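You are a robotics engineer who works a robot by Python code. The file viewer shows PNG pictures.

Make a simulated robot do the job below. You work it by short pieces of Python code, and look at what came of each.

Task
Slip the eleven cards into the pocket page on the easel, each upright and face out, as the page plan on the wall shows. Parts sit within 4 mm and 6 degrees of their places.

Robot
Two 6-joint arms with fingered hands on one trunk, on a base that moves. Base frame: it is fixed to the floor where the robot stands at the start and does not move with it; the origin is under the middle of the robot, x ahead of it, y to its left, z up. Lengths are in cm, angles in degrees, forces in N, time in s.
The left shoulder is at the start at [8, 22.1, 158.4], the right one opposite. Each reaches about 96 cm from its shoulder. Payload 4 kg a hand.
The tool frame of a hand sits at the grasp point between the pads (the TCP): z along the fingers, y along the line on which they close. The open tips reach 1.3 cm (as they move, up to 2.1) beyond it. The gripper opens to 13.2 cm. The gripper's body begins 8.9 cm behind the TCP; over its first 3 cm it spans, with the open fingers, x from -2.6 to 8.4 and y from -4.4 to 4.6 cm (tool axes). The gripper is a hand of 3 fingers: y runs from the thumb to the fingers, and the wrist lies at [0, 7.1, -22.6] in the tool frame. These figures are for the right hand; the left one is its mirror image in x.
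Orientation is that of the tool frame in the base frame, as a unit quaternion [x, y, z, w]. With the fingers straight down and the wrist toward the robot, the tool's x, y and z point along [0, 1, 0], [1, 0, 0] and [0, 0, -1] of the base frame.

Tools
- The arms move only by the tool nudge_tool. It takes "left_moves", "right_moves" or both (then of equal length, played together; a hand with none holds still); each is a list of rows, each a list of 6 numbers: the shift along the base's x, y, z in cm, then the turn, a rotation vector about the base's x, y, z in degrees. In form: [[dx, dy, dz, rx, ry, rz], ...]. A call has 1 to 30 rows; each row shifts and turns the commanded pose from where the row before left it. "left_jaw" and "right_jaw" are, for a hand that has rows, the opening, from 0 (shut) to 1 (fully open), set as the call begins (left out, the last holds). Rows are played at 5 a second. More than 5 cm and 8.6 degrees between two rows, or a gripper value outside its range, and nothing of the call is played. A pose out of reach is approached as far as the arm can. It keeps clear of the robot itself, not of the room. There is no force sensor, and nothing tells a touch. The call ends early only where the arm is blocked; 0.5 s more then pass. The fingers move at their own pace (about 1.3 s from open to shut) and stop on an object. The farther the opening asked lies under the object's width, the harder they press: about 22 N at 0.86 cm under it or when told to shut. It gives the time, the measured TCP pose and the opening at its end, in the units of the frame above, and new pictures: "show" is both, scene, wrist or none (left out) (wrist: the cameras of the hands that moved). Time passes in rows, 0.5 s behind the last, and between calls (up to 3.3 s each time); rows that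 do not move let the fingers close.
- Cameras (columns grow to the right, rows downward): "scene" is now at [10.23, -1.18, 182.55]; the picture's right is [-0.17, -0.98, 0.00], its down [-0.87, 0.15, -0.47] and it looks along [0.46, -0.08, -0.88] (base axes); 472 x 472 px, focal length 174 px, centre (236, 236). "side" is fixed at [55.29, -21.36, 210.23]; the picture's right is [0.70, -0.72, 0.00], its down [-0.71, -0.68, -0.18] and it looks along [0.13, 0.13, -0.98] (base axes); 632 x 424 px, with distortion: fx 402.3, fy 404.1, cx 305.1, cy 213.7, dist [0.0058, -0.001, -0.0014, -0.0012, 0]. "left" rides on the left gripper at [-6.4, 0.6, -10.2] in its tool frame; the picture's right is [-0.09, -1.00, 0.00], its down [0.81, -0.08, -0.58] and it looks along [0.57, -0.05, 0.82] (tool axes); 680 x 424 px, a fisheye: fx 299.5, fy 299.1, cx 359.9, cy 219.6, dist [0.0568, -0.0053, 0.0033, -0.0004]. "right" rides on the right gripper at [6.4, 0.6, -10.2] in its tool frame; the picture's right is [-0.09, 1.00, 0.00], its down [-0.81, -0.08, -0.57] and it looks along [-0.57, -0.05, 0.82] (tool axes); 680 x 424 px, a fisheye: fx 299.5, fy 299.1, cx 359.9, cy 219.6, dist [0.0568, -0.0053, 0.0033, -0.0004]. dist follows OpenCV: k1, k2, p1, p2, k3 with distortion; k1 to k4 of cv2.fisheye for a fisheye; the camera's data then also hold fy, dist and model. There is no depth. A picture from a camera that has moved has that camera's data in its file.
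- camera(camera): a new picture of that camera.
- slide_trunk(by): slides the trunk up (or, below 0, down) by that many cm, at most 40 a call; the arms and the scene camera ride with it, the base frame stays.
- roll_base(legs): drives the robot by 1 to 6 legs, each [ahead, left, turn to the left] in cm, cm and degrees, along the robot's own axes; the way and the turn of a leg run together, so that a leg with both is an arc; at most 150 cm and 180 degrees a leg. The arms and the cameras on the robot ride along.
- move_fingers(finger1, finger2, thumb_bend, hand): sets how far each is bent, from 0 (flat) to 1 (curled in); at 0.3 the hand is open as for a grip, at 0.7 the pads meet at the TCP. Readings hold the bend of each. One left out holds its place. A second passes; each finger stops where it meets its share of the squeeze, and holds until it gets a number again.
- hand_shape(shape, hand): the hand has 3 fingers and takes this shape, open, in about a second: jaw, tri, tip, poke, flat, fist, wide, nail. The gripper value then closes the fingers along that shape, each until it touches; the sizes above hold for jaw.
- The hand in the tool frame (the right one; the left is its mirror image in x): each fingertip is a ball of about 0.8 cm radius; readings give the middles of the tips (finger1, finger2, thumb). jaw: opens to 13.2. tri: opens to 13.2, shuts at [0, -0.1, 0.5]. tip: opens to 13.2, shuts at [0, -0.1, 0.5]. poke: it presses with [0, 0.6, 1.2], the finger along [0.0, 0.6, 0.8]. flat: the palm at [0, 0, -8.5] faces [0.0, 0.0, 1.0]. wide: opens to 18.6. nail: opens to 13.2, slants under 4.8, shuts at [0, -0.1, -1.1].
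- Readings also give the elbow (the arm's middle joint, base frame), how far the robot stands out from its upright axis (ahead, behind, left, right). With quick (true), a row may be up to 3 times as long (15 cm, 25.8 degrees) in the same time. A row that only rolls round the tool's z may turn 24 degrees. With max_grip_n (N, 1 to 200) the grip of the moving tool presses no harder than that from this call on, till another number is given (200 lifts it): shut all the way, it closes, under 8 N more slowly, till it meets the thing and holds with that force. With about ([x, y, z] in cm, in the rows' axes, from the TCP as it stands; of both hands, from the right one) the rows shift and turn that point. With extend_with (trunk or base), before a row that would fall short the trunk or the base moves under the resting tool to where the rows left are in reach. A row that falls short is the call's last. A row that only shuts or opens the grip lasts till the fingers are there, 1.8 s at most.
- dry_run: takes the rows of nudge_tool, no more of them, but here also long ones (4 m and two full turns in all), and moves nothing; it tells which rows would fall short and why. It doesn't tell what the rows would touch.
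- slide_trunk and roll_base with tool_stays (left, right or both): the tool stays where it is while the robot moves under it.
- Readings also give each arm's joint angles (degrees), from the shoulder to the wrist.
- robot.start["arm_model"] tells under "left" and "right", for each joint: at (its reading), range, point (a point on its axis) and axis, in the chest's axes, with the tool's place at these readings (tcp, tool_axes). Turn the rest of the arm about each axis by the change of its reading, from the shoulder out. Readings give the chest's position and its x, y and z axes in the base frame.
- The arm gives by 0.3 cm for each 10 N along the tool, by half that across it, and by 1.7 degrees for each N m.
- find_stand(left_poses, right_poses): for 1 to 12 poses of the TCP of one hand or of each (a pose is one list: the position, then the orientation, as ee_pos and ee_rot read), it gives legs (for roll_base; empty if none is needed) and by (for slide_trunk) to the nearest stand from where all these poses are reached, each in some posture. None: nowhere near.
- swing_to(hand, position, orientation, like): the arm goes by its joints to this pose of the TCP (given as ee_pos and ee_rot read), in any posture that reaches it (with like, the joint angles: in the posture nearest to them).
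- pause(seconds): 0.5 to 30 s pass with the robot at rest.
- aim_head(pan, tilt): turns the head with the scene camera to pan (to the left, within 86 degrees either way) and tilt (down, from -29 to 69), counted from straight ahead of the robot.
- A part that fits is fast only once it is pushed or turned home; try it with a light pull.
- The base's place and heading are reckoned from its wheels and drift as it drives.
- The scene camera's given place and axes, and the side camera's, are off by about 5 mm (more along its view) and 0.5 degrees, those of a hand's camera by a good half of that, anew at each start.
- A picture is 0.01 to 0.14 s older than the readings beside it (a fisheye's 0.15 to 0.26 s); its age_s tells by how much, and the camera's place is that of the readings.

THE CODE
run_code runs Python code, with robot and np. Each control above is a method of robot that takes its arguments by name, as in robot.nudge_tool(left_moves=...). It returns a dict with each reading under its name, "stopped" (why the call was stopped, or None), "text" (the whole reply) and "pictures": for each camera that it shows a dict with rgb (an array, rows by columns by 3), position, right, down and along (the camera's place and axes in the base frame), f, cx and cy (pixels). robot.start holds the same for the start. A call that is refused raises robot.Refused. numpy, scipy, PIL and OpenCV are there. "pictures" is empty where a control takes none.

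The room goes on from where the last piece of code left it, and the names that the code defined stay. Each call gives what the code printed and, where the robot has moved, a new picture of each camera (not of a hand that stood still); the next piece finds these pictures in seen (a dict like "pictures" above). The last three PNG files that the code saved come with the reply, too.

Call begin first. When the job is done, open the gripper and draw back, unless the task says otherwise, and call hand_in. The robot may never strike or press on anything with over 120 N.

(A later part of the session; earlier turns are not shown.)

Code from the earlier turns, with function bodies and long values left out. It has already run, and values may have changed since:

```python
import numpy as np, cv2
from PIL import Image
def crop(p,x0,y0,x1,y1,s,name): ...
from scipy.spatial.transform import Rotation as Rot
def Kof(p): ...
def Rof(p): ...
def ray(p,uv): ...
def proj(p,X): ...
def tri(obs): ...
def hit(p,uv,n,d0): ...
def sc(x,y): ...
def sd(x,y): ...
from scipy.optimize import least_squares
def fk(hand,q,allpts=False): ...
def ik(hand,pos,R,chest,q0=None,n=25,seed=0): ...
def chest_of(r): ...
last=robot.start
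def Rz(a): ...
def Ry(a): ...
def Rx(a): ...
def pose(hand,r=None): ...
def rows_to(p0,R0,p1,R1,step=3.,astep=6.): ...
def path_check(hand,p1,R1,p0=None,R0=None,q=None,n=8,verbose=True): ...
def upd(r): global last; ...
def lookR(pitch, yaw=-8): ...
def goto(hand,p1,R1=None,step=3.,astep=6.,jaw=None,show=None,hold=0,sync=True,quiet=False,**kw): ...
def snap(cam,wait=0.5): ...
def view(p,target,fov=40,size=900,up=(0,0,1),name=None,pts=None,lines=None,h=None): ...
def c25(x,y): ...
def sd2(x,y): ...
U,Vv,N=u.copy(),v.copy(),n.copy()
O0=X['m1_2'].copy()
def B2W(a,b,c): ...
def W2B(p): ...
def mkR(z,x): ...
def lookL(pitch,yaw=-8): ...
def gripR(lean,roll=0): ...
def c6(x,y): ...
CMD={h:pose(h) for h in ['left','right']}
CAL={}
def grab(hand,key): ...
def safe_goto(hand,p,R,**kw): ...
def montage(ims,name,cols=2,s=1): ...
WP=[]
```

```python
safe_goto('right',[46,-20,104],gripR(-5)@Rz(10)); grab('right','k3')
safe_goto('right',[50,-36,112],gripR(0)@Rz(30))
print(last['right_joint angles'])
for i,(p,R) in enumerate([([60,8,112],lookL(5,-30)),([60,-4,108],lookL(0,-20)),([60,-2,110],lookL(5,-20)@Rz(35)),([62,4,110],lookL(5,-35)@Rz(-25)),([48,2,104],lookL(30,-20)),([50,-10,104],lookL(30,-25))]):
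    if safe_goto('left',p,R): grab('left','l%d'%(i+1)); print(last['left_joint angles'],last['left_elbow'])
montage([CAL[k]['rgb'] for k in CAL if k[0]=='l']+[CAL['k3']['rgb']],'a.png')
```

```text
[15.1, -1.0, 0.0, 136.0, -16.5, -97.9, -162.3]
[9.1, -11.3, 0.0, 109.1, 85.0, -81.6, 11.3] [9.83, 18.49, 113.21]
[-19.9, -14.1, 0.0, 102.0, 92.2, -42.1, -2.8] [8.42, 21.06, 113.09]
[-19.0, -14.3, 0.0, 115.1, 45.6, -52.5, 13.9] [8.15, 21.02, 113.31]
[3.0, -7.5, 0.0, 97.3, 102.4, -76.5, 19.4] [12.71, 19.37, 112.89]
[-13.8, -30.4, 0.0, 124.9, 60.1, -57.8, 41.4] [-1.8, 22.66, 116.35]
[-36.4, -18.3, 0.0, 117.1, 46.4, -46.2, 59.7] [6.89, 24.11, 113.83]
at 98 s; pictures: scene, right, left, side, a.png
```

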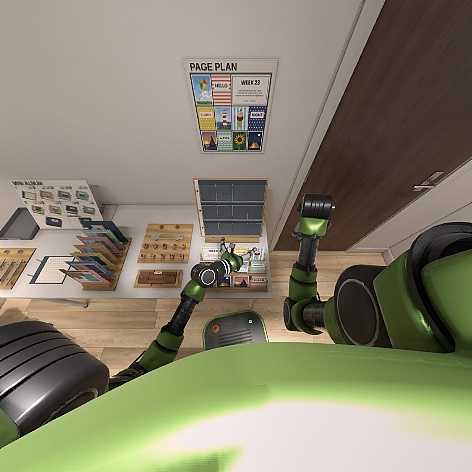

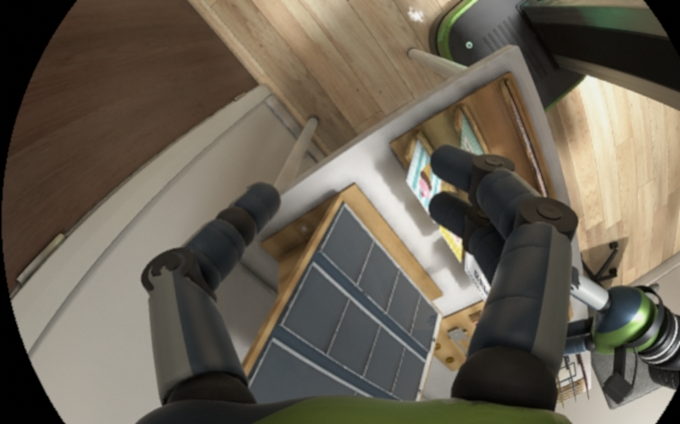

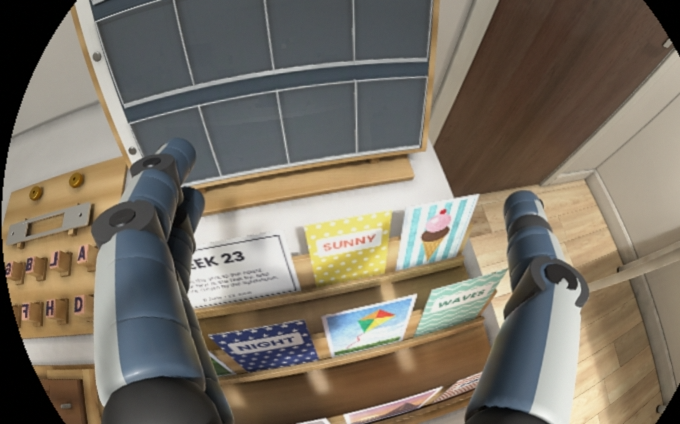

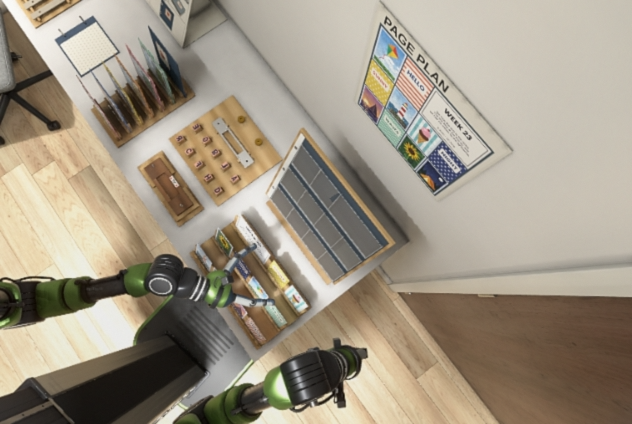

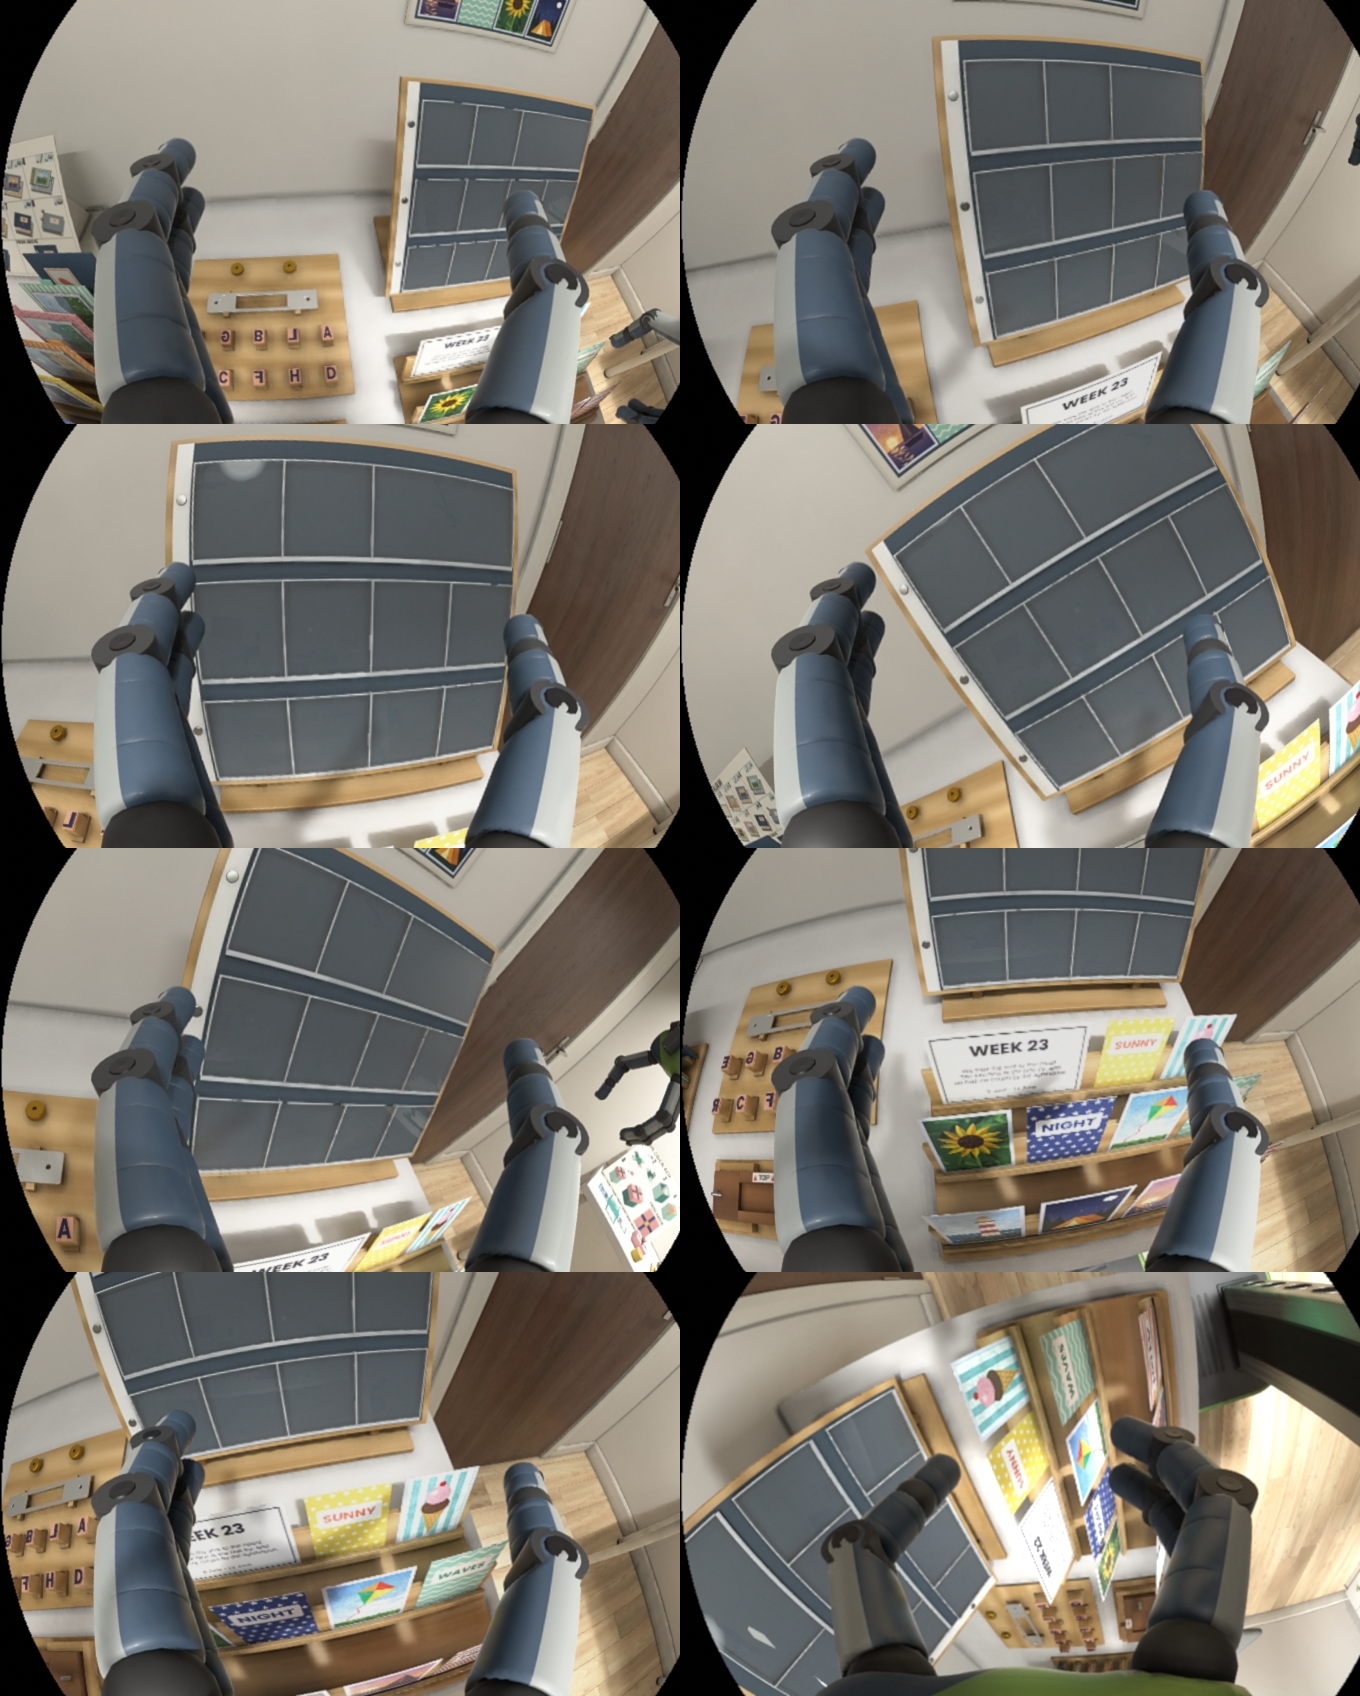

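```python
from scipy.ndimage import map_coordinates, gaussian_filter1d
def polymask(polys):
    m=np.zeros((424,680),np.uint8)
    for q in polys: cv2.fillPoly(m,[np.array(q,np.int32)],1)
    m[392:]=1
    yy,xx=np.mgrid[:424,:680]; m[np.hypot(xx-359.9,yy-219.6)>345]=1
    return cv2.dilate(m,np.ones((9,9),np.uint8))>0
MASK={'ro':polymask([[(135,424),(158,400),(141,275),(165,245),(183,195),(205,185),(220,205),(217,290),(252,385),(258,424)],[(450,424),(450,380),(470,340),(497,260),(492,200),(500,150),(525,138),(560,165),(560,195),(588,220),(578,330),(560,424)]]),
 'rc':polymask([[(165,424),(202,250),(230,225),(335,180),(338,150),(425,152),(503,195),(560,400),(430,424),(430,280),(355,228),(275,290),(265,424)]]),
 'rh':polymask([[(160,424),(140,265),(180,245),(255,180),(283,190),(280,215),(218,290),(255,424)],[(450,424),(490,280),(428,220),(428,150),(445,140),(515,155),(580,215),(562,424)]]),
 'lo':polymask([[(95,424),(90,225),(130,160),(180,135),(198,150),(207,205),(195,290),(240,424)],[(462,424),(508,280),(502,195),(530,187),(555,240),(592,285),(578,424)]])}
for k,p in CAL.items():
    p['mask']='lo' if k[0]=='l' else 'ro' if k[0]=='r' else 'rh' if k[0]=='k' else 'rc'
MOUNT={'left':np.zeros(6),'right':np.zeros(6)}
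def adj(p,*ds):
    # ds: 6-vectors (shift cm, turn deg) in the camera's own axes
    d=sum(ds); R=Rof(p); q=dict(p)
    q['position']=p['position']+d[:3]@R
    R2=(R.T@Rot.from_rotvec(np.radians(d[3:])).as_matrix()).T
    q['right'],q['down'],q['along']=R2
    return q
def gray(p):
    if 'g' not in p: p['g']=p['rgb'].astype(np.float32).mean(2)
    return p['g']
# model samples: (kind,row,col,s)
SM=[]
for k in (-1,0,1):
    for uu in np.arange(-14.5,15.1,1.0):
        if min(abs(uu-7.93*j) for j in range(-2,3))>0.6: SM+= [(0,k,0,uu)]+([(1,k,0,uu)] if k>-1 else [])
    for j in ((-1,0,1,2) if k<1 else (-1,0,2)):
        for s_ in np.arange(.1,.91,.1): SM.append((2,k,j,s_))
SM=np.array(SM)
def model(G,S=SM):
    pu,pv,fo,fn,dn0,dn1=G
    kind,k,j,s=S.T; P=np.zeros((len(S),3)); T=np.zeros((len(S),3))
    a=kind==0; P[a]=np.c_[s[a],k[a]*pv,0*s[a]]; T[a]=[1,0,0]
    a=kind==1; P[a]=np.c_[s[a],k[a]*pv-fo,fn+0*s[a]]; T[a]=[1,0,0]
    a=kind==2; P[a]=np.c_[j[a]*pu,k[a]*pv-s[a]*8.6,dn0+(dn1-dn0)*s[a]]; T[a]=[0,1,0]
    return P,T
B0=(O0.copy(),np.array([U,Vv,N]).T.copy())
def board(b): return B0[0]+b[:3],Rot.from_rotvec(np.radians(b[3:])).as_matrix()@B0[1]
def ridges(p,cam,b,G,W=6,extra=None):
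    o,Rb=board(b); P,T=model(G); Pw=o+P@Rb.T; Tw=T@Rb.T
    a=proj(cam,Pw); t=proj(cam,Pw+.1*Tw)-a; t/=np.linalg.norm(t,axis=1)[:,None]; nn=np.c_[-t[:,1],t[:,0]]
    g=gray(p); m=MASK[p['mask']] if extra is None else MASK[p['mask']]|extra
    ss=np.arange(-W-5,W+5.01,.25); out=[]
    dv=Pw-cam['position']; cosi=-(dv@Rb[:,2])/np.linalg.norm(dv,axis=1)
    for i in range(len(a)):
        x,y=a[i]
        if not(8<x<672 and 8<y<416) or m[int(y),int(x)] or cosi[i]<.4: continue
        pr=np.mean([map_coordinates(g,[y+ss*nn[i,1]+e*t[i,1],x+ss*nn[i,0]+e*t[i,0]],order=1) for e in (-3,-1.5,0,1.5,3)],0)
        ps=gaussian_filter1d(pr,3); ins=np.abs(ss)<=W; k=np.argmax(np.where(ins,ps,-1))
        wd=20 if SM[i,0]==1 else 14
        lo,hi=ps[max(k-wd,0):k+1].min(),ps[k:k+wd+1].min()
        if ps[k]-max(lo,hi)<22 or abs(lo-hi)>45: continue
        def cross(d,base):
            h=(ps[k]+base)/2; j=k
            while 0<j+d<len(ps)-1 and ps[j+d]>h: j+=d
            return ss[j]+d*.25*(ps[j]-h)/max(ps[j]-ps[j+d],1e-6)
        c=(cross(-1,lo)+cross(1,hi))/2
        out.append((i,*(a[i]+c*nn[i]),*nn[i]))
    return np.array(out).reshape(-1,5)
def res_r(cam,b,G,ob):
    o,Rb=board(b); P,T=model(G,SM[ob[:,0].astype(int)])
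    return ((proj(cam,o+P@Rb.T)-ob[:,1:3])*ob[:,3:5]).sum(1)
G=np.array([7.93,10.7,8.8,-.3,-.05,-.25]); bb=np.zeros(6)
keys=[k for k in CAL]; DV={k:np.zeros(6) for k in keys}
from scipy.sparse import lil_matrix
for it,W in enumerate([7,4,2.5]):
    OB={k:ridges(CAL[k],adj(CAL[k],MOUNT[CAL[k]['hand']],DV[k]),bb,G,W) for k in keys}
    ks=[k for k in keys if len(OB[k])>20]
    def unpack(x): return x[:6],x[6:12],{'left':x[12:18],'right':x[18:24]},{k:x[24+6*i:30+6*i] for i,k in enumerate(ks)}
    def f(x):
        b,g,mo,dv=unpack(x); r=[]
        for k in ks:
            e=res_r(adj(CAL[k],mo[CAL[k]['hand']],dv[k]),b,g,OB[k])/.4
            r+= [np.sign(e)*np.sqrt(2*np.log1p(e**2/2))*.6,dv[k]/np.array([.05]*3+[.12]*3)]
        r+=[mo['left']/.4,mo['right']/.4]
        return np.concatenate(r)
    x0=np.r_[bb,G,MOUNT['left'],MOUNT['right'],np.concatenate([DV[k] for k in ks])]
    sol=least_squares(f,x0,max_nfev=15,x_scale='jac'); bb,G,MOUNT,dv=unpack(sol.x); DV.update(dv)
    print(it,bb,G.round(3).tolist(),MOUNT)
for k in ks:
    e=res_r(adj(CAL[k],MOUNT[CAL[k]['hand']],DV[k]),bb,G,OB[k]); print(k,len(e),round(np.median(np.abs(e)),2),DV[k])
```

```text
0 [-0.54 -0.24  0.07  0.1   0.96 -0.2 ] [8.007, 10.806, 8.934, -0.319, 0.085, -0.239] {'left': array([ 0.07,  0.15,  0.43, -0.35,  0.28, -0.07]), 'right': array([ 0.36,  0.28, -0.64, -0.21,  0.02, -0.32])}
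1 [-0.54 -0.25  0.06  0.11  0.95 -0.2 ] [8.008, 10.812, 8.938, -0.316, 0.095, -0.23] {'left': array([ 0.07,  0.14,  0.42, -0.38,  0.28, -0.08]), 'right': array([ 0.36,  0.28, -0.66, -0.21,  0.02, -0.31])}
2 [-0.54 -0.25  0.06  0.11  0.95 -0.2 ] [8.008, 10.812, 8.938, -0.316, 0.096, -0.228] {'left': array([ 0.07,  0.14,  0.42, -0.38,  0.28, -0.08]), 'right': array([ 0.36,  0.28, -0.66, -0.21,  0.02, -0.31])}
r0 189 0.07 [ 0.04  0.01 -0.   -0.04  0.08  0.01]
r1 177 0.06 [-0.01  0.08 -0.05 -0.1  -0.08 -0.12]
r2 159 0.06 [-0.03  0.02  0.05 -0.01  0.03  0.  ]
r3 161 0.08 [-0.07 -0.03  0.16  0.    0.02 -0.07]
r5 174 0.06 [ 0.   -0.02  0.09  0.1   0.05  0.06]
w2 144 0.05 [ 0.01  0.02  0.04 -0.01  0.11 -0.03]
w4 158 0.05 [ 0.04 -0.02 -0.04  0.05 -0.01  0.06]
w6 126 0.04 [ 0.04  0.03 -0.02 -0.08  0.04 -0.03]
w12 150 0.04 [-0.   -0.01 -0.06 -0.04 -0.05  0.08]
g0 78 0.08 [-0.02 -0.02 -0.01  0.03 -0.01  0.01]
k0 84 0.05 [-0.01 -0.04 -0.04  0.08 -0.08  0.07]
k1 53 0.06 [-0.   -0.02 -0.03  0.   -0.07  0.06]
k2 152 0.06 [-0.01  0.05  0.01 -0.07  0.02 -0.09]
l0 136 0.1 [ 0.02 -0.03  0.04  0.11 -0.07 -0.03]
k3 105 0.09 [ 0.03 -0.03 -0.1   0.07 -0.04 -0.04]
l1 184 0.07 [ 0.01  0.03 -0.06 -0.07  0.05  0.01]
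l2 193 0.06 [ 0.01 -0.03  0.02  0.07  0.02  0.06]
l3 177 0.04 [-0.01  0.06 -0.   -0.09 -0.05  0.04]
l4 200 0.06 [-0.03 -0.04 -0.03  0.02  0.01  0.01]
l5 96 0.06 [-0.   -0.    0.01  0.   -0.02 -0.08]
l6 98 0.04 [ 0.01  0.02  0.03 -0.07  0.09 -0.01]
at 98 s; pictures: none, as the robot has not moved
```

```python
O0,RB=board(bb); U,Vv,N=RB.T.copy()
print(O0,U,Vv,N,np.degrees(np.arctan2(-N[1],-N[0])),np.degrees(np.arcsin(N[2])))
YAW=np.degrees(np.arctan2(-N[1],-N[0]))
CC={k:adj(CAL[k],MOUNT[CAL[k]['hand']],DV[k]) for k in CAL}
VK={}
VK['l5']=view(CC['l5'],[49,-3,86],fov=95,size=1400,h=900,name='a.png')
VK['k2']=view(CC['k2'],[47,-7,86],fov=100,size=1400,h=900,up=(1,-.15,0),name='b.png')
VK['k3']=view(CC['k3'],[46,-16,86],fov=90,size=1400,h=900,up=(1,-.15,0),name='c.png')
```

```text
[ 73.43 -10.73 103.48] [-0.16 -0.99  0.  ] [ 0.42 -0.06  0.91] [-0.9   0.14  0.42] -8.978864251109448 24.909373153636963
at 98 s; pictures: a.png, b.png, c.png
```

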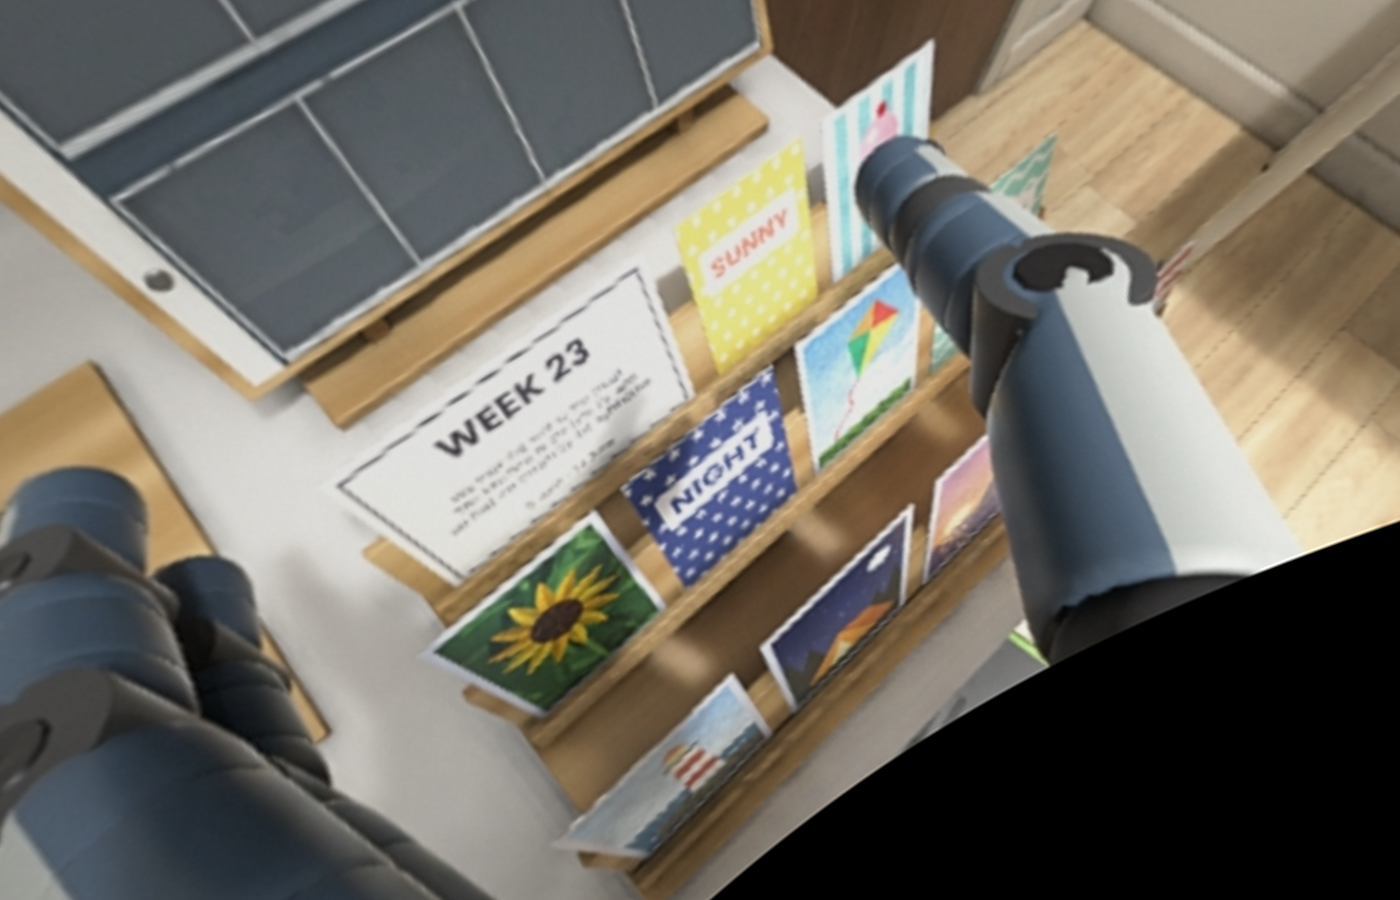

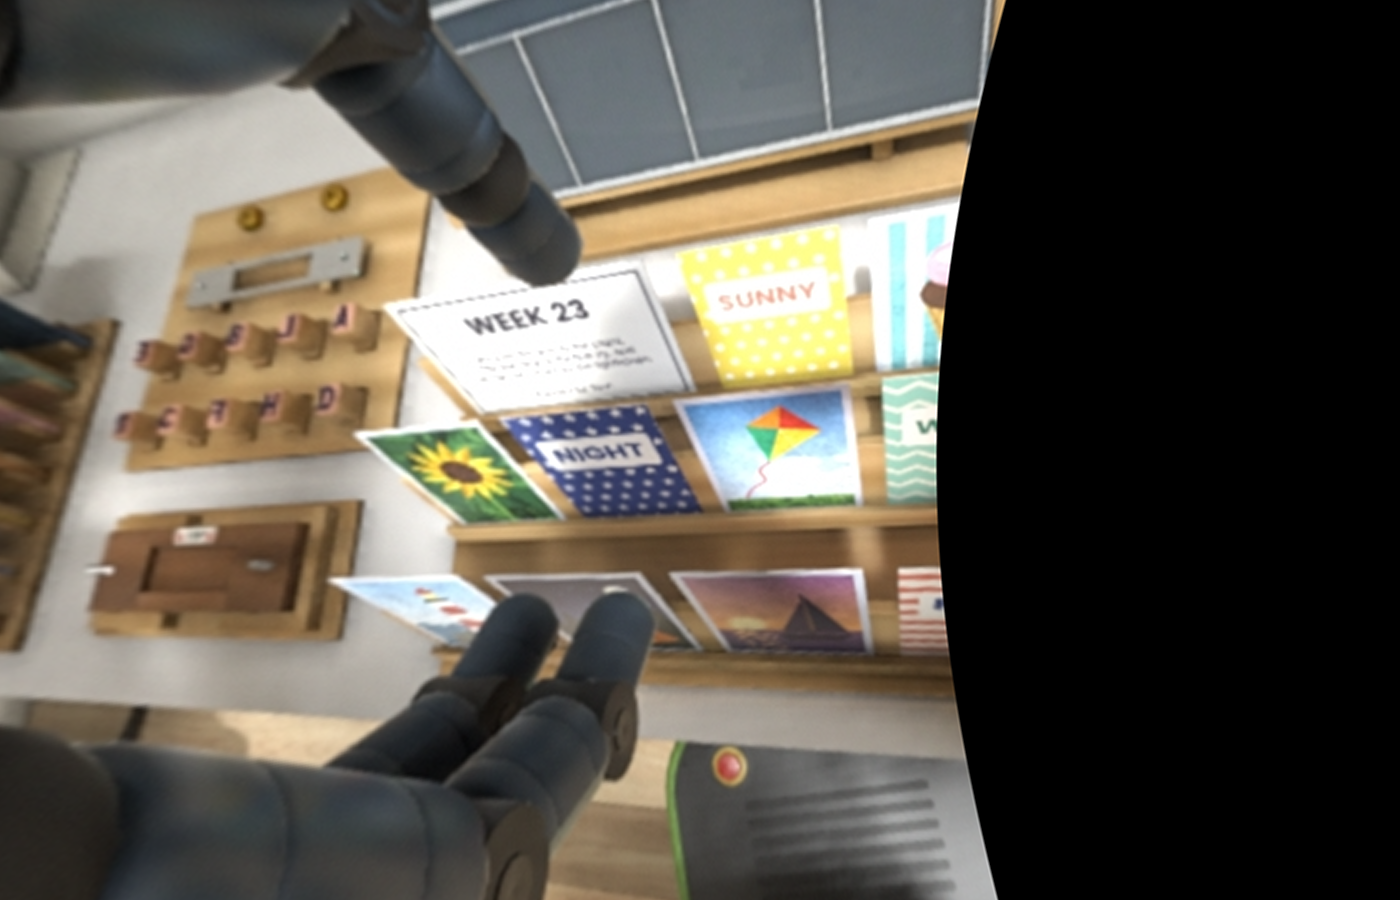

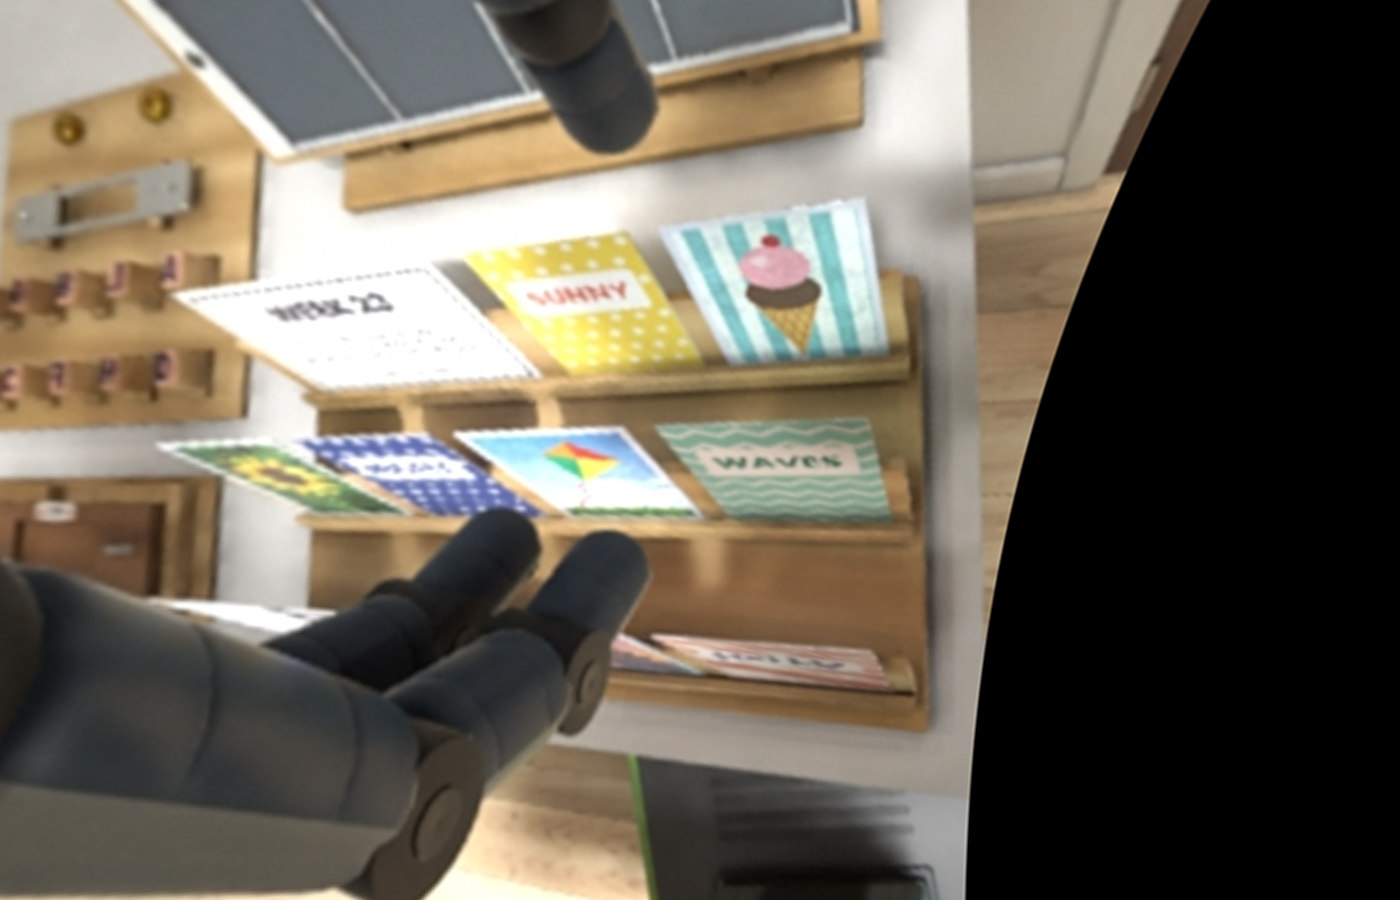

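```python
K={'week L':{'l5':(322,485),'k2':(384,305),'k3':(173,295)},
'week R':{'l5':(642,258),'k2':(644,259),'k3':(437,261)},
'sunny L':{'l5':(675,226),'k2':(678,254),'k3':(463,254)},
'sunny R':{'l5':(801,136),'k2':(838,224),'k3':(627,232)},
'ice L':{'l5':(822,120),'k2':(868,218),'k3':(659,227)},
'ice R':{'l5':(934,39),'k3':(864,198)},
'sunfl L':{'l5':(420,655),'k2':(355,433),'k3':(157,444)},
'sunfl R':{'l5':(594,511),'k2':(477,420)},
'night L':{'l5':(620,487),'k2':(503,419),'k3':(298,439)},
'night R':{'l5':(772,366),'k2':(647,404),'k3':(430,433)},
'kite L':{'l5':(795,346),'k2':(674,401),'k3':(454,433)},
'kite R':{'k2':(849,385),'k3':(626,426)},
'waves L':{'k2':(881,376),'k3':(656,424)},
'waves R':{'l5':(1057,133),'k3':(868,417)},
'light L':{'l5':(553,846),'k2':(330,581)},
'light R':{'l5':(733,673),'k2':(457,575)},
'tent L':{'l5':(760,648),'k2':(486,576)},
'tent R':{'l5':(913,503),'k2':(639,572)},
'sail L':{'l5':(936,481),'k2':(670,572)},
'hello L':{'k2':(898,567),'k3':(651,635)},
'sunny BL':{'l5':(720,376),'k2':(725,389),'k3':(568,374)},
'sunny BR':{'l5':(818,294),'k2':(853,374),'k3':(703,363)},
'kite BL':{'l5':(817,472),'k2':(729,511),'k3':(571,515)},
'kite BR':{'l5':(915,389),'k2':(862,504),'k3':(703,516)}}
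RK=Rz(YAW)
KP={}
for k,o in K.items():
    KP[k],e=tri([(VK[v],uv) for v,uv in o.items()]); print(k,KP[k],RK.T@KP[k],e)
```

```text
week L [57.74  8.39 91.3 ] [55.72 17.3  91.3 ] [0.06, 0.03, 0.03]
week R [55.59 -6.89 90.73] [55.99  1.87 90.73] [0.11, 0.18, 0.08]
sunny L [55.16 -8.7  91.23] [55.84  0.01 91.23] [0.02, 0.04, 0.02]
sunny R [ 54.   -16.1   91.24] [55.85 -7.47 91.24] [0.02, 0.03, 0.01]
ice L [ 53.8  -17.4   91.28] [55.86 -8.79 91.28] [0.02, 0.05, 0.03]
ice R [ 52.6  -24.82  91.35] [ 55.83 -16.3   91.35] [0.01, 0.01]
sunfl L [50.52 10.15 91.19] [48.31 17.91 91.19] [0.06, 0.03, 0.04]
sunfl R [49.35  2.65 91.22] [48.33 10.32 91.22] [0.03, 0.03]
night L [49.24  1.35 90.92] [48.42  9.02 90.92] [0.05, 0.04, 0.04]
night R [47.99 -6.18 91.16] [48.36  1.38 91.16] [0.05, 0.03, 0.08]
kite L [47.78 -7.45 91.23] [48.35  0.1  91.23] [0.02, 0.05, 0.06]
kite R [ 46.67 -14.91  90.9 ] [48.43 -7.45 90.9 ] [0.06, 0.06]
waves L [ 46.52 -16.22  91.22] [48.49 -8.76 91.22] [0.02, 0.02]
waves R [ 45.25 -23.7   91.23] [ 48.39 -16.34  91.23] [0.07, 0.07]
light L [42.99 11.34 91.15] [40.7  17.91 91.15] [0.01, 0.01]
light R [41.94  3.75 91.45] [40.84 10.25 91.45] [0.03, 0.03]
tent L [41.71  2.51 91.06] [40.81  8.99 91.06] [0.02, 0.02]
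tent R [40.58 -5.01 91.38] [40.86  1.38 91.38] [0.02, 0.02]
sail L [40.37 -6.31 91.26] [40.86  0.07 91.26] [0.01, 0.01]
hello L [ 39.06 -15.06  91.44] [40.93 -8.78 91.44] [0.01, 0.01]
sunny BL [51.79 -8.04 82.16] [52.41  0.15 82.16] [0.05, 0.11, 0.11]
sunny BR [ 50.7  -15.56  82.24] [52.51 -7.45 82.24] [0.01, 0.07, 0.08]
kite BL [44.41 -7.07 81.96] [44.97 -0.06 81.96] [0.02, 0.06, 0.05]
kite BR [ 43.24 -14.35  81.99] [44.95 -7.42 81.99] [0.13, 0.08, 0.08]
at 98 s; pictures: none, as the robot has not moved
```

```python
import time
CARDS={'week':(55.85,9.6),'sunny':(55.85,-3.72),'ice':(55.85,-12.55),'sunfl':(48.37,14.12),'night':(48.37,5.2),'kite':(48.37,-3.69),'waves':(48.37,-12.55),
 'light':(40.85,14.08),'tent':(40.85,5.19),'sail':(40.85,-3.7),'hello':(40.85,-12.56)}
SLOT={'kite':(-12,1),'hello':(-4,1),'week':(8,1),'sunny':(-12,0),'light':(-4,0),'ice':(4,0),'night':(12,0),'sail':(-12,-1),'waves':(-4,-1),'sunfl':(4,-1),'tent':(12,-1)}
def ctop(n): return RK@np.array([*CARDS[n],91.23])
RG=gripR(20)
# left tool pose from a wanted camera place and target
pl=CAL['l2']; RCT=(Rof(pl)@pl['tool'][1]).T; PCT=pl['tool'][1].T@(pl['position']-pl['tool'][0]); print(RCT,PCT)
def left_look(cam,target,upv=(0,0,1),below=10):
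    z=np.array(target,float)-cam; z/=np.linalg.norm(z); x=np.cross(z,upv); x/=np.linalg.norm(x); y=np.cross(z,x)
    Rc=np.array([x,y,z]).T@Rx(-below)
    R=Rc@RCT.T
    return np.array(cam)-R@PCT,R
LPARK=(np.array([50,24,114.]),lookL(15,-35))
safe_goto('left',[50,-4,112],lookL(20,-25)); safe_goto('left',*LPARK)
print(last['left_joint angles'],last['left_elbow'])
safe_goto('right',[46,-22,104],gripR(15),jaw=0.25)
safe_goto('right',ctop('hello')-RG[:,2]*4,RG)
p=grab('right','h0'); print(last['right_joint angles'],last['right_fingertips'],last['right_gripper_width'])
cam=adj(p,MOUNT['right'])
def cardloop(top,R,w=7.6,h=10.2):
    return np.array([top+R[:,0]*a*w/2+R[:,2]*b*h for a,b in [(-1,0),(1,0),(1,1),(-1,1),(-1,0)]])
view(cam,ctop('hello'),fov=60,size=1000,up=-RG[:,1],lines=[cardloop(ctop('hello'),RG)],name='a.png',h=700);
```

```text
[[-0.09  0.81  0.57]
 [-1.   -0.08 -0.06]
 [-0.   -0.58  0.82]] [ -6.39   0.49 -10.31]
SKIP left hand would fall short: row 5, 6, 7, 8, 9, 10 (row 5: the arm would meet the robot's body; short by 0.3 cm and 0.0 degrees; the last pose is in reach with the trunk moved by -25.0 cm; with extend_with the robot looks for a place from which the rows are in reach)
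left fingertips at the last pose, as now bent (base frame): [[54.8, 29.7, 115.1], [54.3, 30.0, 112.8], [46.0, 17.7, 114.0]]
[-23.8, -25.2, 0.0, 129.8, 58.0, -53.6, 44.9] [2.2, 24.23, 115.08]
[-10.1, -18.0, 0.0, 122.0, -6.9, -85.2, -159.7] [[1.23, 2.4, 0.47], [-1.22, 2.42, 0.46], [-0.04, -2.51, 0.32]] 3.32
at 103 s; pictures: scene, right, left, side, a.png
```

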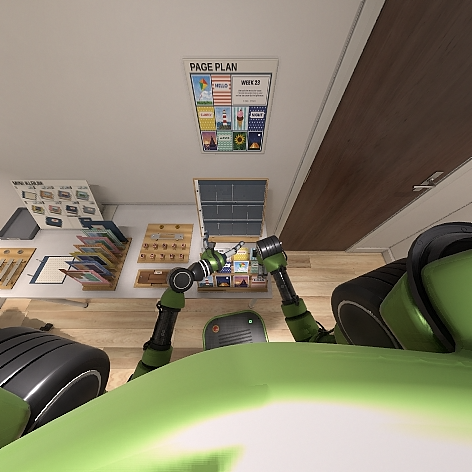

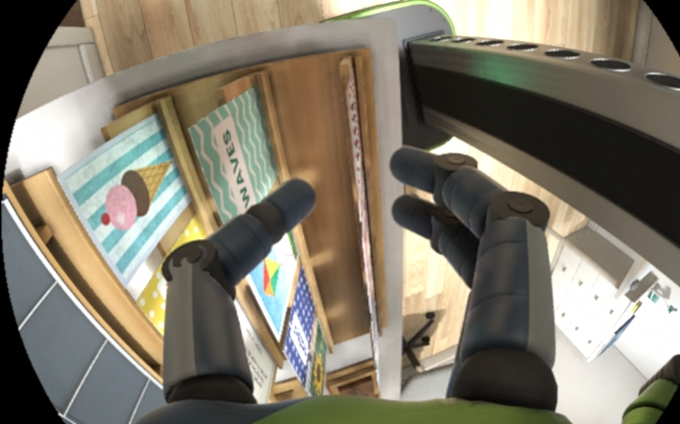

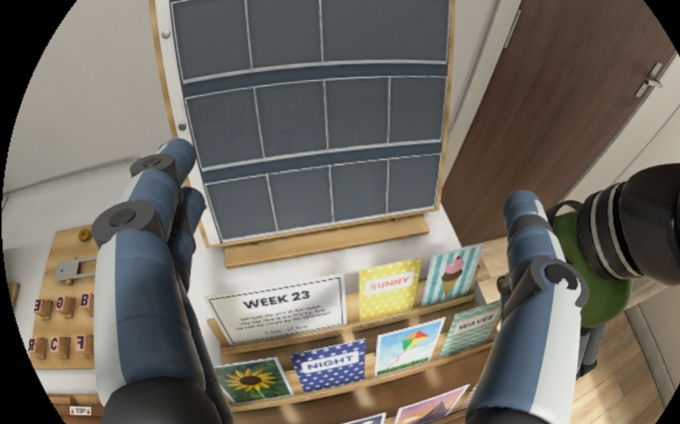

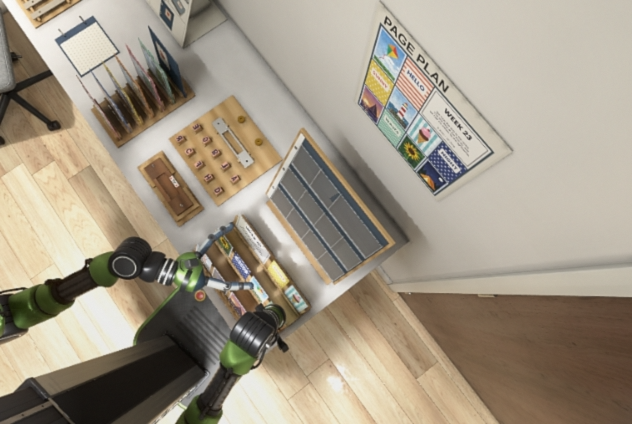

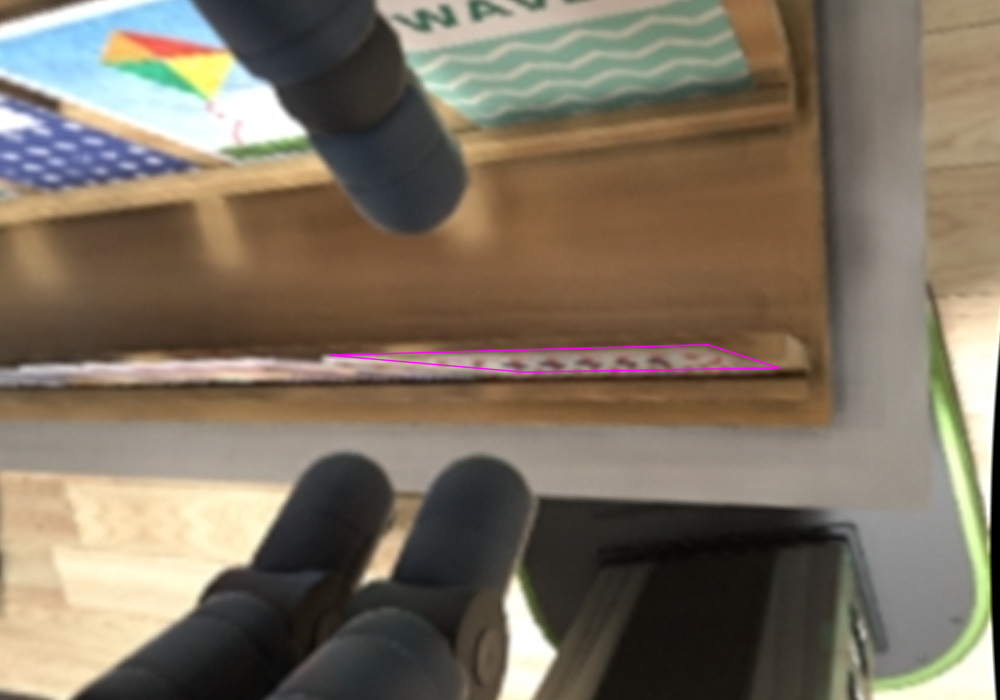

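```python
def sg(hand,p,R=None,**kw):
    if R is None: R=CMD[hand][1]
    rows=rows_to(*pose(hand),p,R)
    t=robot.dry_run(**{hand+'_moves':rows[:30]})['text']
    if 'fall short' in t: raise RuntimeError(t)
    return goto(hand,p,R,quiet=True,**kw)
LPARK=(np.array([59,21,114.]),lookL(15,-25))
sg('left',[56,6,113],lookL(15,-20)); sg('left',*LPARK); print(last['left_joint angles'],last['left_elbow'])
def fine(hand,p,R=None,tol=.06,atol=.25,n=3,**kw):
    if R is None: R=CMD[hand][1]
    for i in range(n):
        p0,R0=pose(hand); e=np.linalg.norm(p0-p); ea=np.degrees(Rot.from_matrix(R@R0.T).magnitude())
        if e<tol and ea<atol: break
        goto(hand,p,R,quiet=True,hold=1,**kw)
    p0,R0=pose(hand); return R.T@(p0-p),np.degrees(Rot.from_matrix(R.T@R0).as_rotvec())
pg=ctop('hello')+RG[:,2]*0.8
sg('right',pg,RG,step=1.5,jaw=0.18,hold=1); print(RG.T@(pose('right')[0]-pg))
print(fine('right',pg,RG))
r=upd(robot.nudge_tool(right_moves=[[0]*6]*8,right_jaw=0.0,max_grip_n=5))
print(r['text'])
```

```text
[29.2, -6.6, 0.0, 114.4, 81.5, -99.7, 26.0] [13.25, 19.06, 112.9]
[ 0.01  0.02 -0.23]
(array([-0.08, -0.1 , -0.17]), array([-0.11, -0.26,  0.2 ]))
clock: 112.6
left_ee_pos: [59.11, 20.95, 114.0]
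left_ee_rot: [0.168, 0.773, -0.133, 0.597]
left_gripper_width: 13.17
left_shape: jaw
left_bend: [0.3, 0.3, 0.3]
left_fingertips: [[-1.2, 7.34, 0.53], [1.2, 7.41, 0.49], [-0.05, -7.47, 0.41]]
left_joint angles: [29.1, -6.6, 0.0, 114.5, 81.5, -99.6, 26.0]
left_elbow: [13.11, 19.18, 112.95]
right_ee_pos: [38.28, -18.68, 90.6]
right_ee_rot: [-0.637, 0.751, 0.133, -0.112]
right_gripper_width: 0.0
right_shape: jaw
right_bend: [0.71, 0.7, 0.71]
right_fingertips: [[1.16, 0.71, 0.5], [-1.18, 0.76, 0.58], [-0.05, -0.68, 0.38]]
right_joint angles: [-11.5, -20.7, 0.0, 117.0, -7.7, -77.8, -156.9]
right_elbow: [5.91, -26.87, 114.09]
right joints allow a turn about the tool's z of: [70.0, -10.0]
trunk travel left (down, up): [-76.0, 8.0]
robot x, y, heading: [6.51, -3.23, 2.1]
stands out: [58.6, 29.0, 44.1, 30.5]
chest position: [6.6, -2.78, 150.64]
chest axes: [[0.9995, 0.0331, -0.0011], [-0.0331, 0.9995, -0.0002], [0.0011, 0.0003, 1.0]]
head pan, tilt: [-10.1, 61.7]
at 113 s; pictures: scene, right, left, side
```

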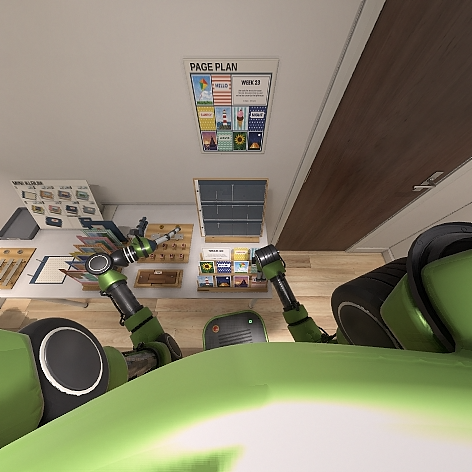

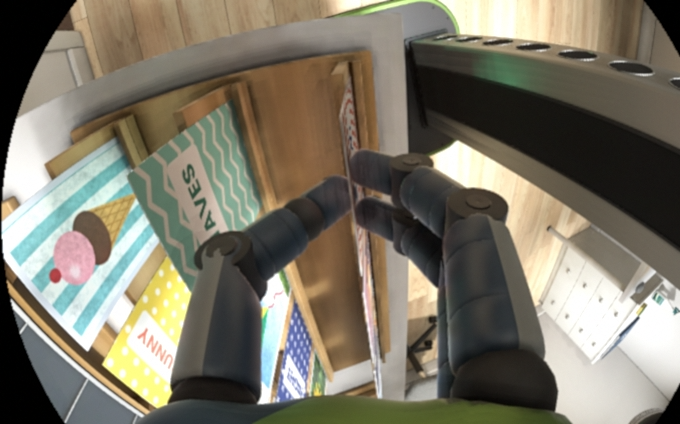

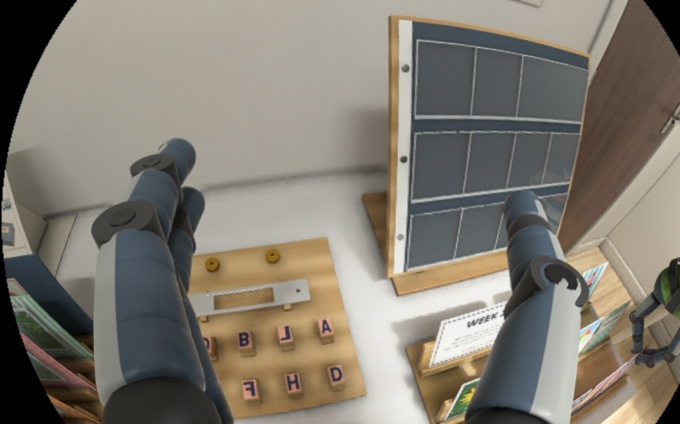

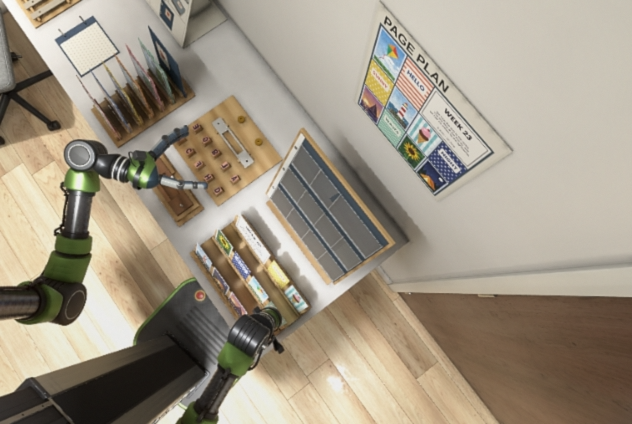

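```python
p0=pose('right')[0]
goto('right',p0-RG[:,2]*2.5,RG,step=.8,quiet=True)
goto('right',p0-RG[:,2]*2.5+[0,0,14],RG,step=2.5,quiet=True)
pa=grab('right','tmp'); print(last['right_fingertips'])
def handB(u,v,n,tilt):
    # tool pose with TCP at board coords, tool z tilted off the page by tilt
    return B2W(u,v,n),gripR(24.9-tilt)
sg('right',*handB(-4,23,8,12))
LP=left_look(B2W(-12,10,24),B2W(-4,14,3))
print(LP[0],LP[0]+LP[1]@[0,7.1,-22.6]); print(path_check('left',*LP,n=3))
print(last['right_joint angles'],last['right_elbow'])
crop(pa,200,0,520,300,3,'a.png')
```

```text
[[1.16, 0.71, 0.5], [-1.18, 0.76, 0.58], [-0.05, -0.68, 0.38]]
Traceback (most recent call last):
  File "code28", line 9, in <module>
    sg('right',*handB(-4,23,8,12))
    ~~^^^^^^^^^^^^^^^^^^^^^^^^^^^^
  File "code27", line 6, in sg
    if 'fall short' in t: raise RuntimeError(t)
                          ^^^^^^^^^^^^^^^^^^^^^
RuntimeError: right hand would fall short: row 5, 6, 8 (row 5: joint 5 at its end (1 is at the shoulder); short by 2.9 cm and 0.0 degrees; another posture of the arm reaches the last pose; with extend_with the robot looks for a place from which the rows are in reach)
right fingertips at the last pose, as now bent (base frame): [[75.5, -8.3, 127.6], [75.8, -5.9, 127.6], [77.0, -7.3, 127.4]]
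at 116 s; pictures: scene, right, side
```

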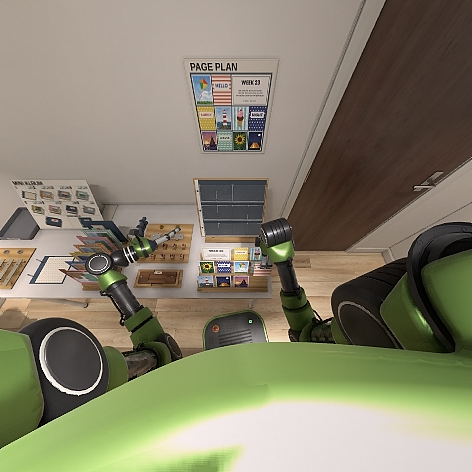

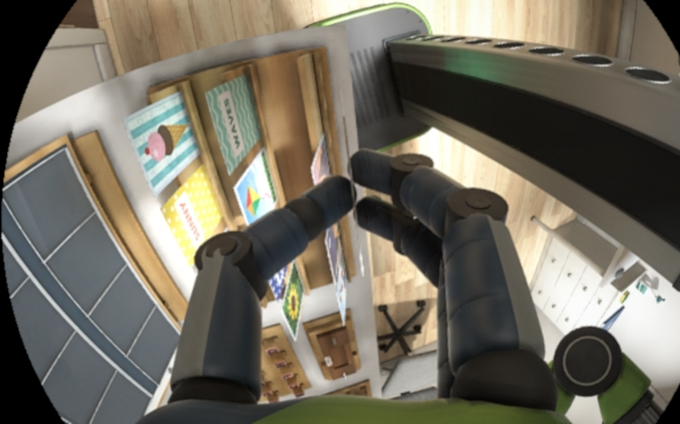

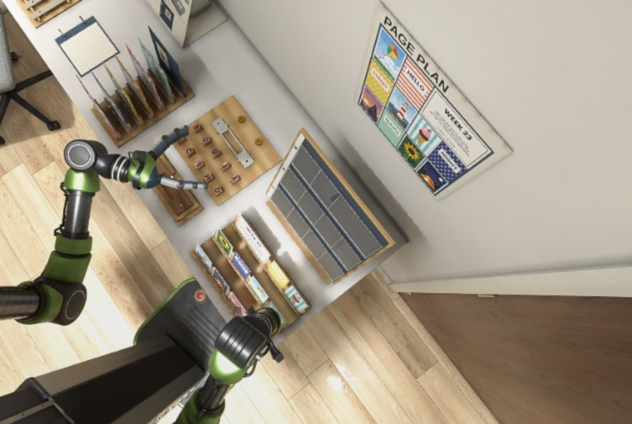

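```python
sg('right',[60,-8,107],gripR(5))
pl_=grab('left','tmp')
print(last['right_joint angles'],last['right_elbow'])
sg('right',*handB(-4,14,9,22))
sg('right',*handB(-4,23,4,12))
LP=left_look(B2W(-13,8,23),B2W(-4,14,2))
print(LP[0],LP[0]+LP[1]@[0,7.1,-22.6]); print(path_check('left',*LP,n=3))
print(last['right_joint angles'],last['right_elbow'])
crop(pa,250,30,450,280,4,'a.png')
Image.fromarray(pl_['rgb']).save('b.png')
```

```text
[-22.1, 13.8, 0.0, 108.8, -18.2, -92.2, -153.0] [26.92, -19.77, 115.21]
[ 68.23  -1.19 117.29] [ 53.33  16.24 111.34]
0.33 [ 17.  -7. 110.  85. -87.  15.] 28.5
0.67 [  4.  -4. 102.  91. -75.   1.] 40.2
1.0 [ -7.   3.  90.  99. -67. -16.] 48.0
(array([ -6.66,   2.71,   0.  ,  90.42,  98.96, -67.01, -15.57]), np.float64(28.483628131876245))
[-13.3, 59.1, 0.0, 63.4, -10.9, -97.3, -159.6] [47.82, -15.87, 134.63]
at 122 s; pictures: scene, right, side, a.png, b.png
```

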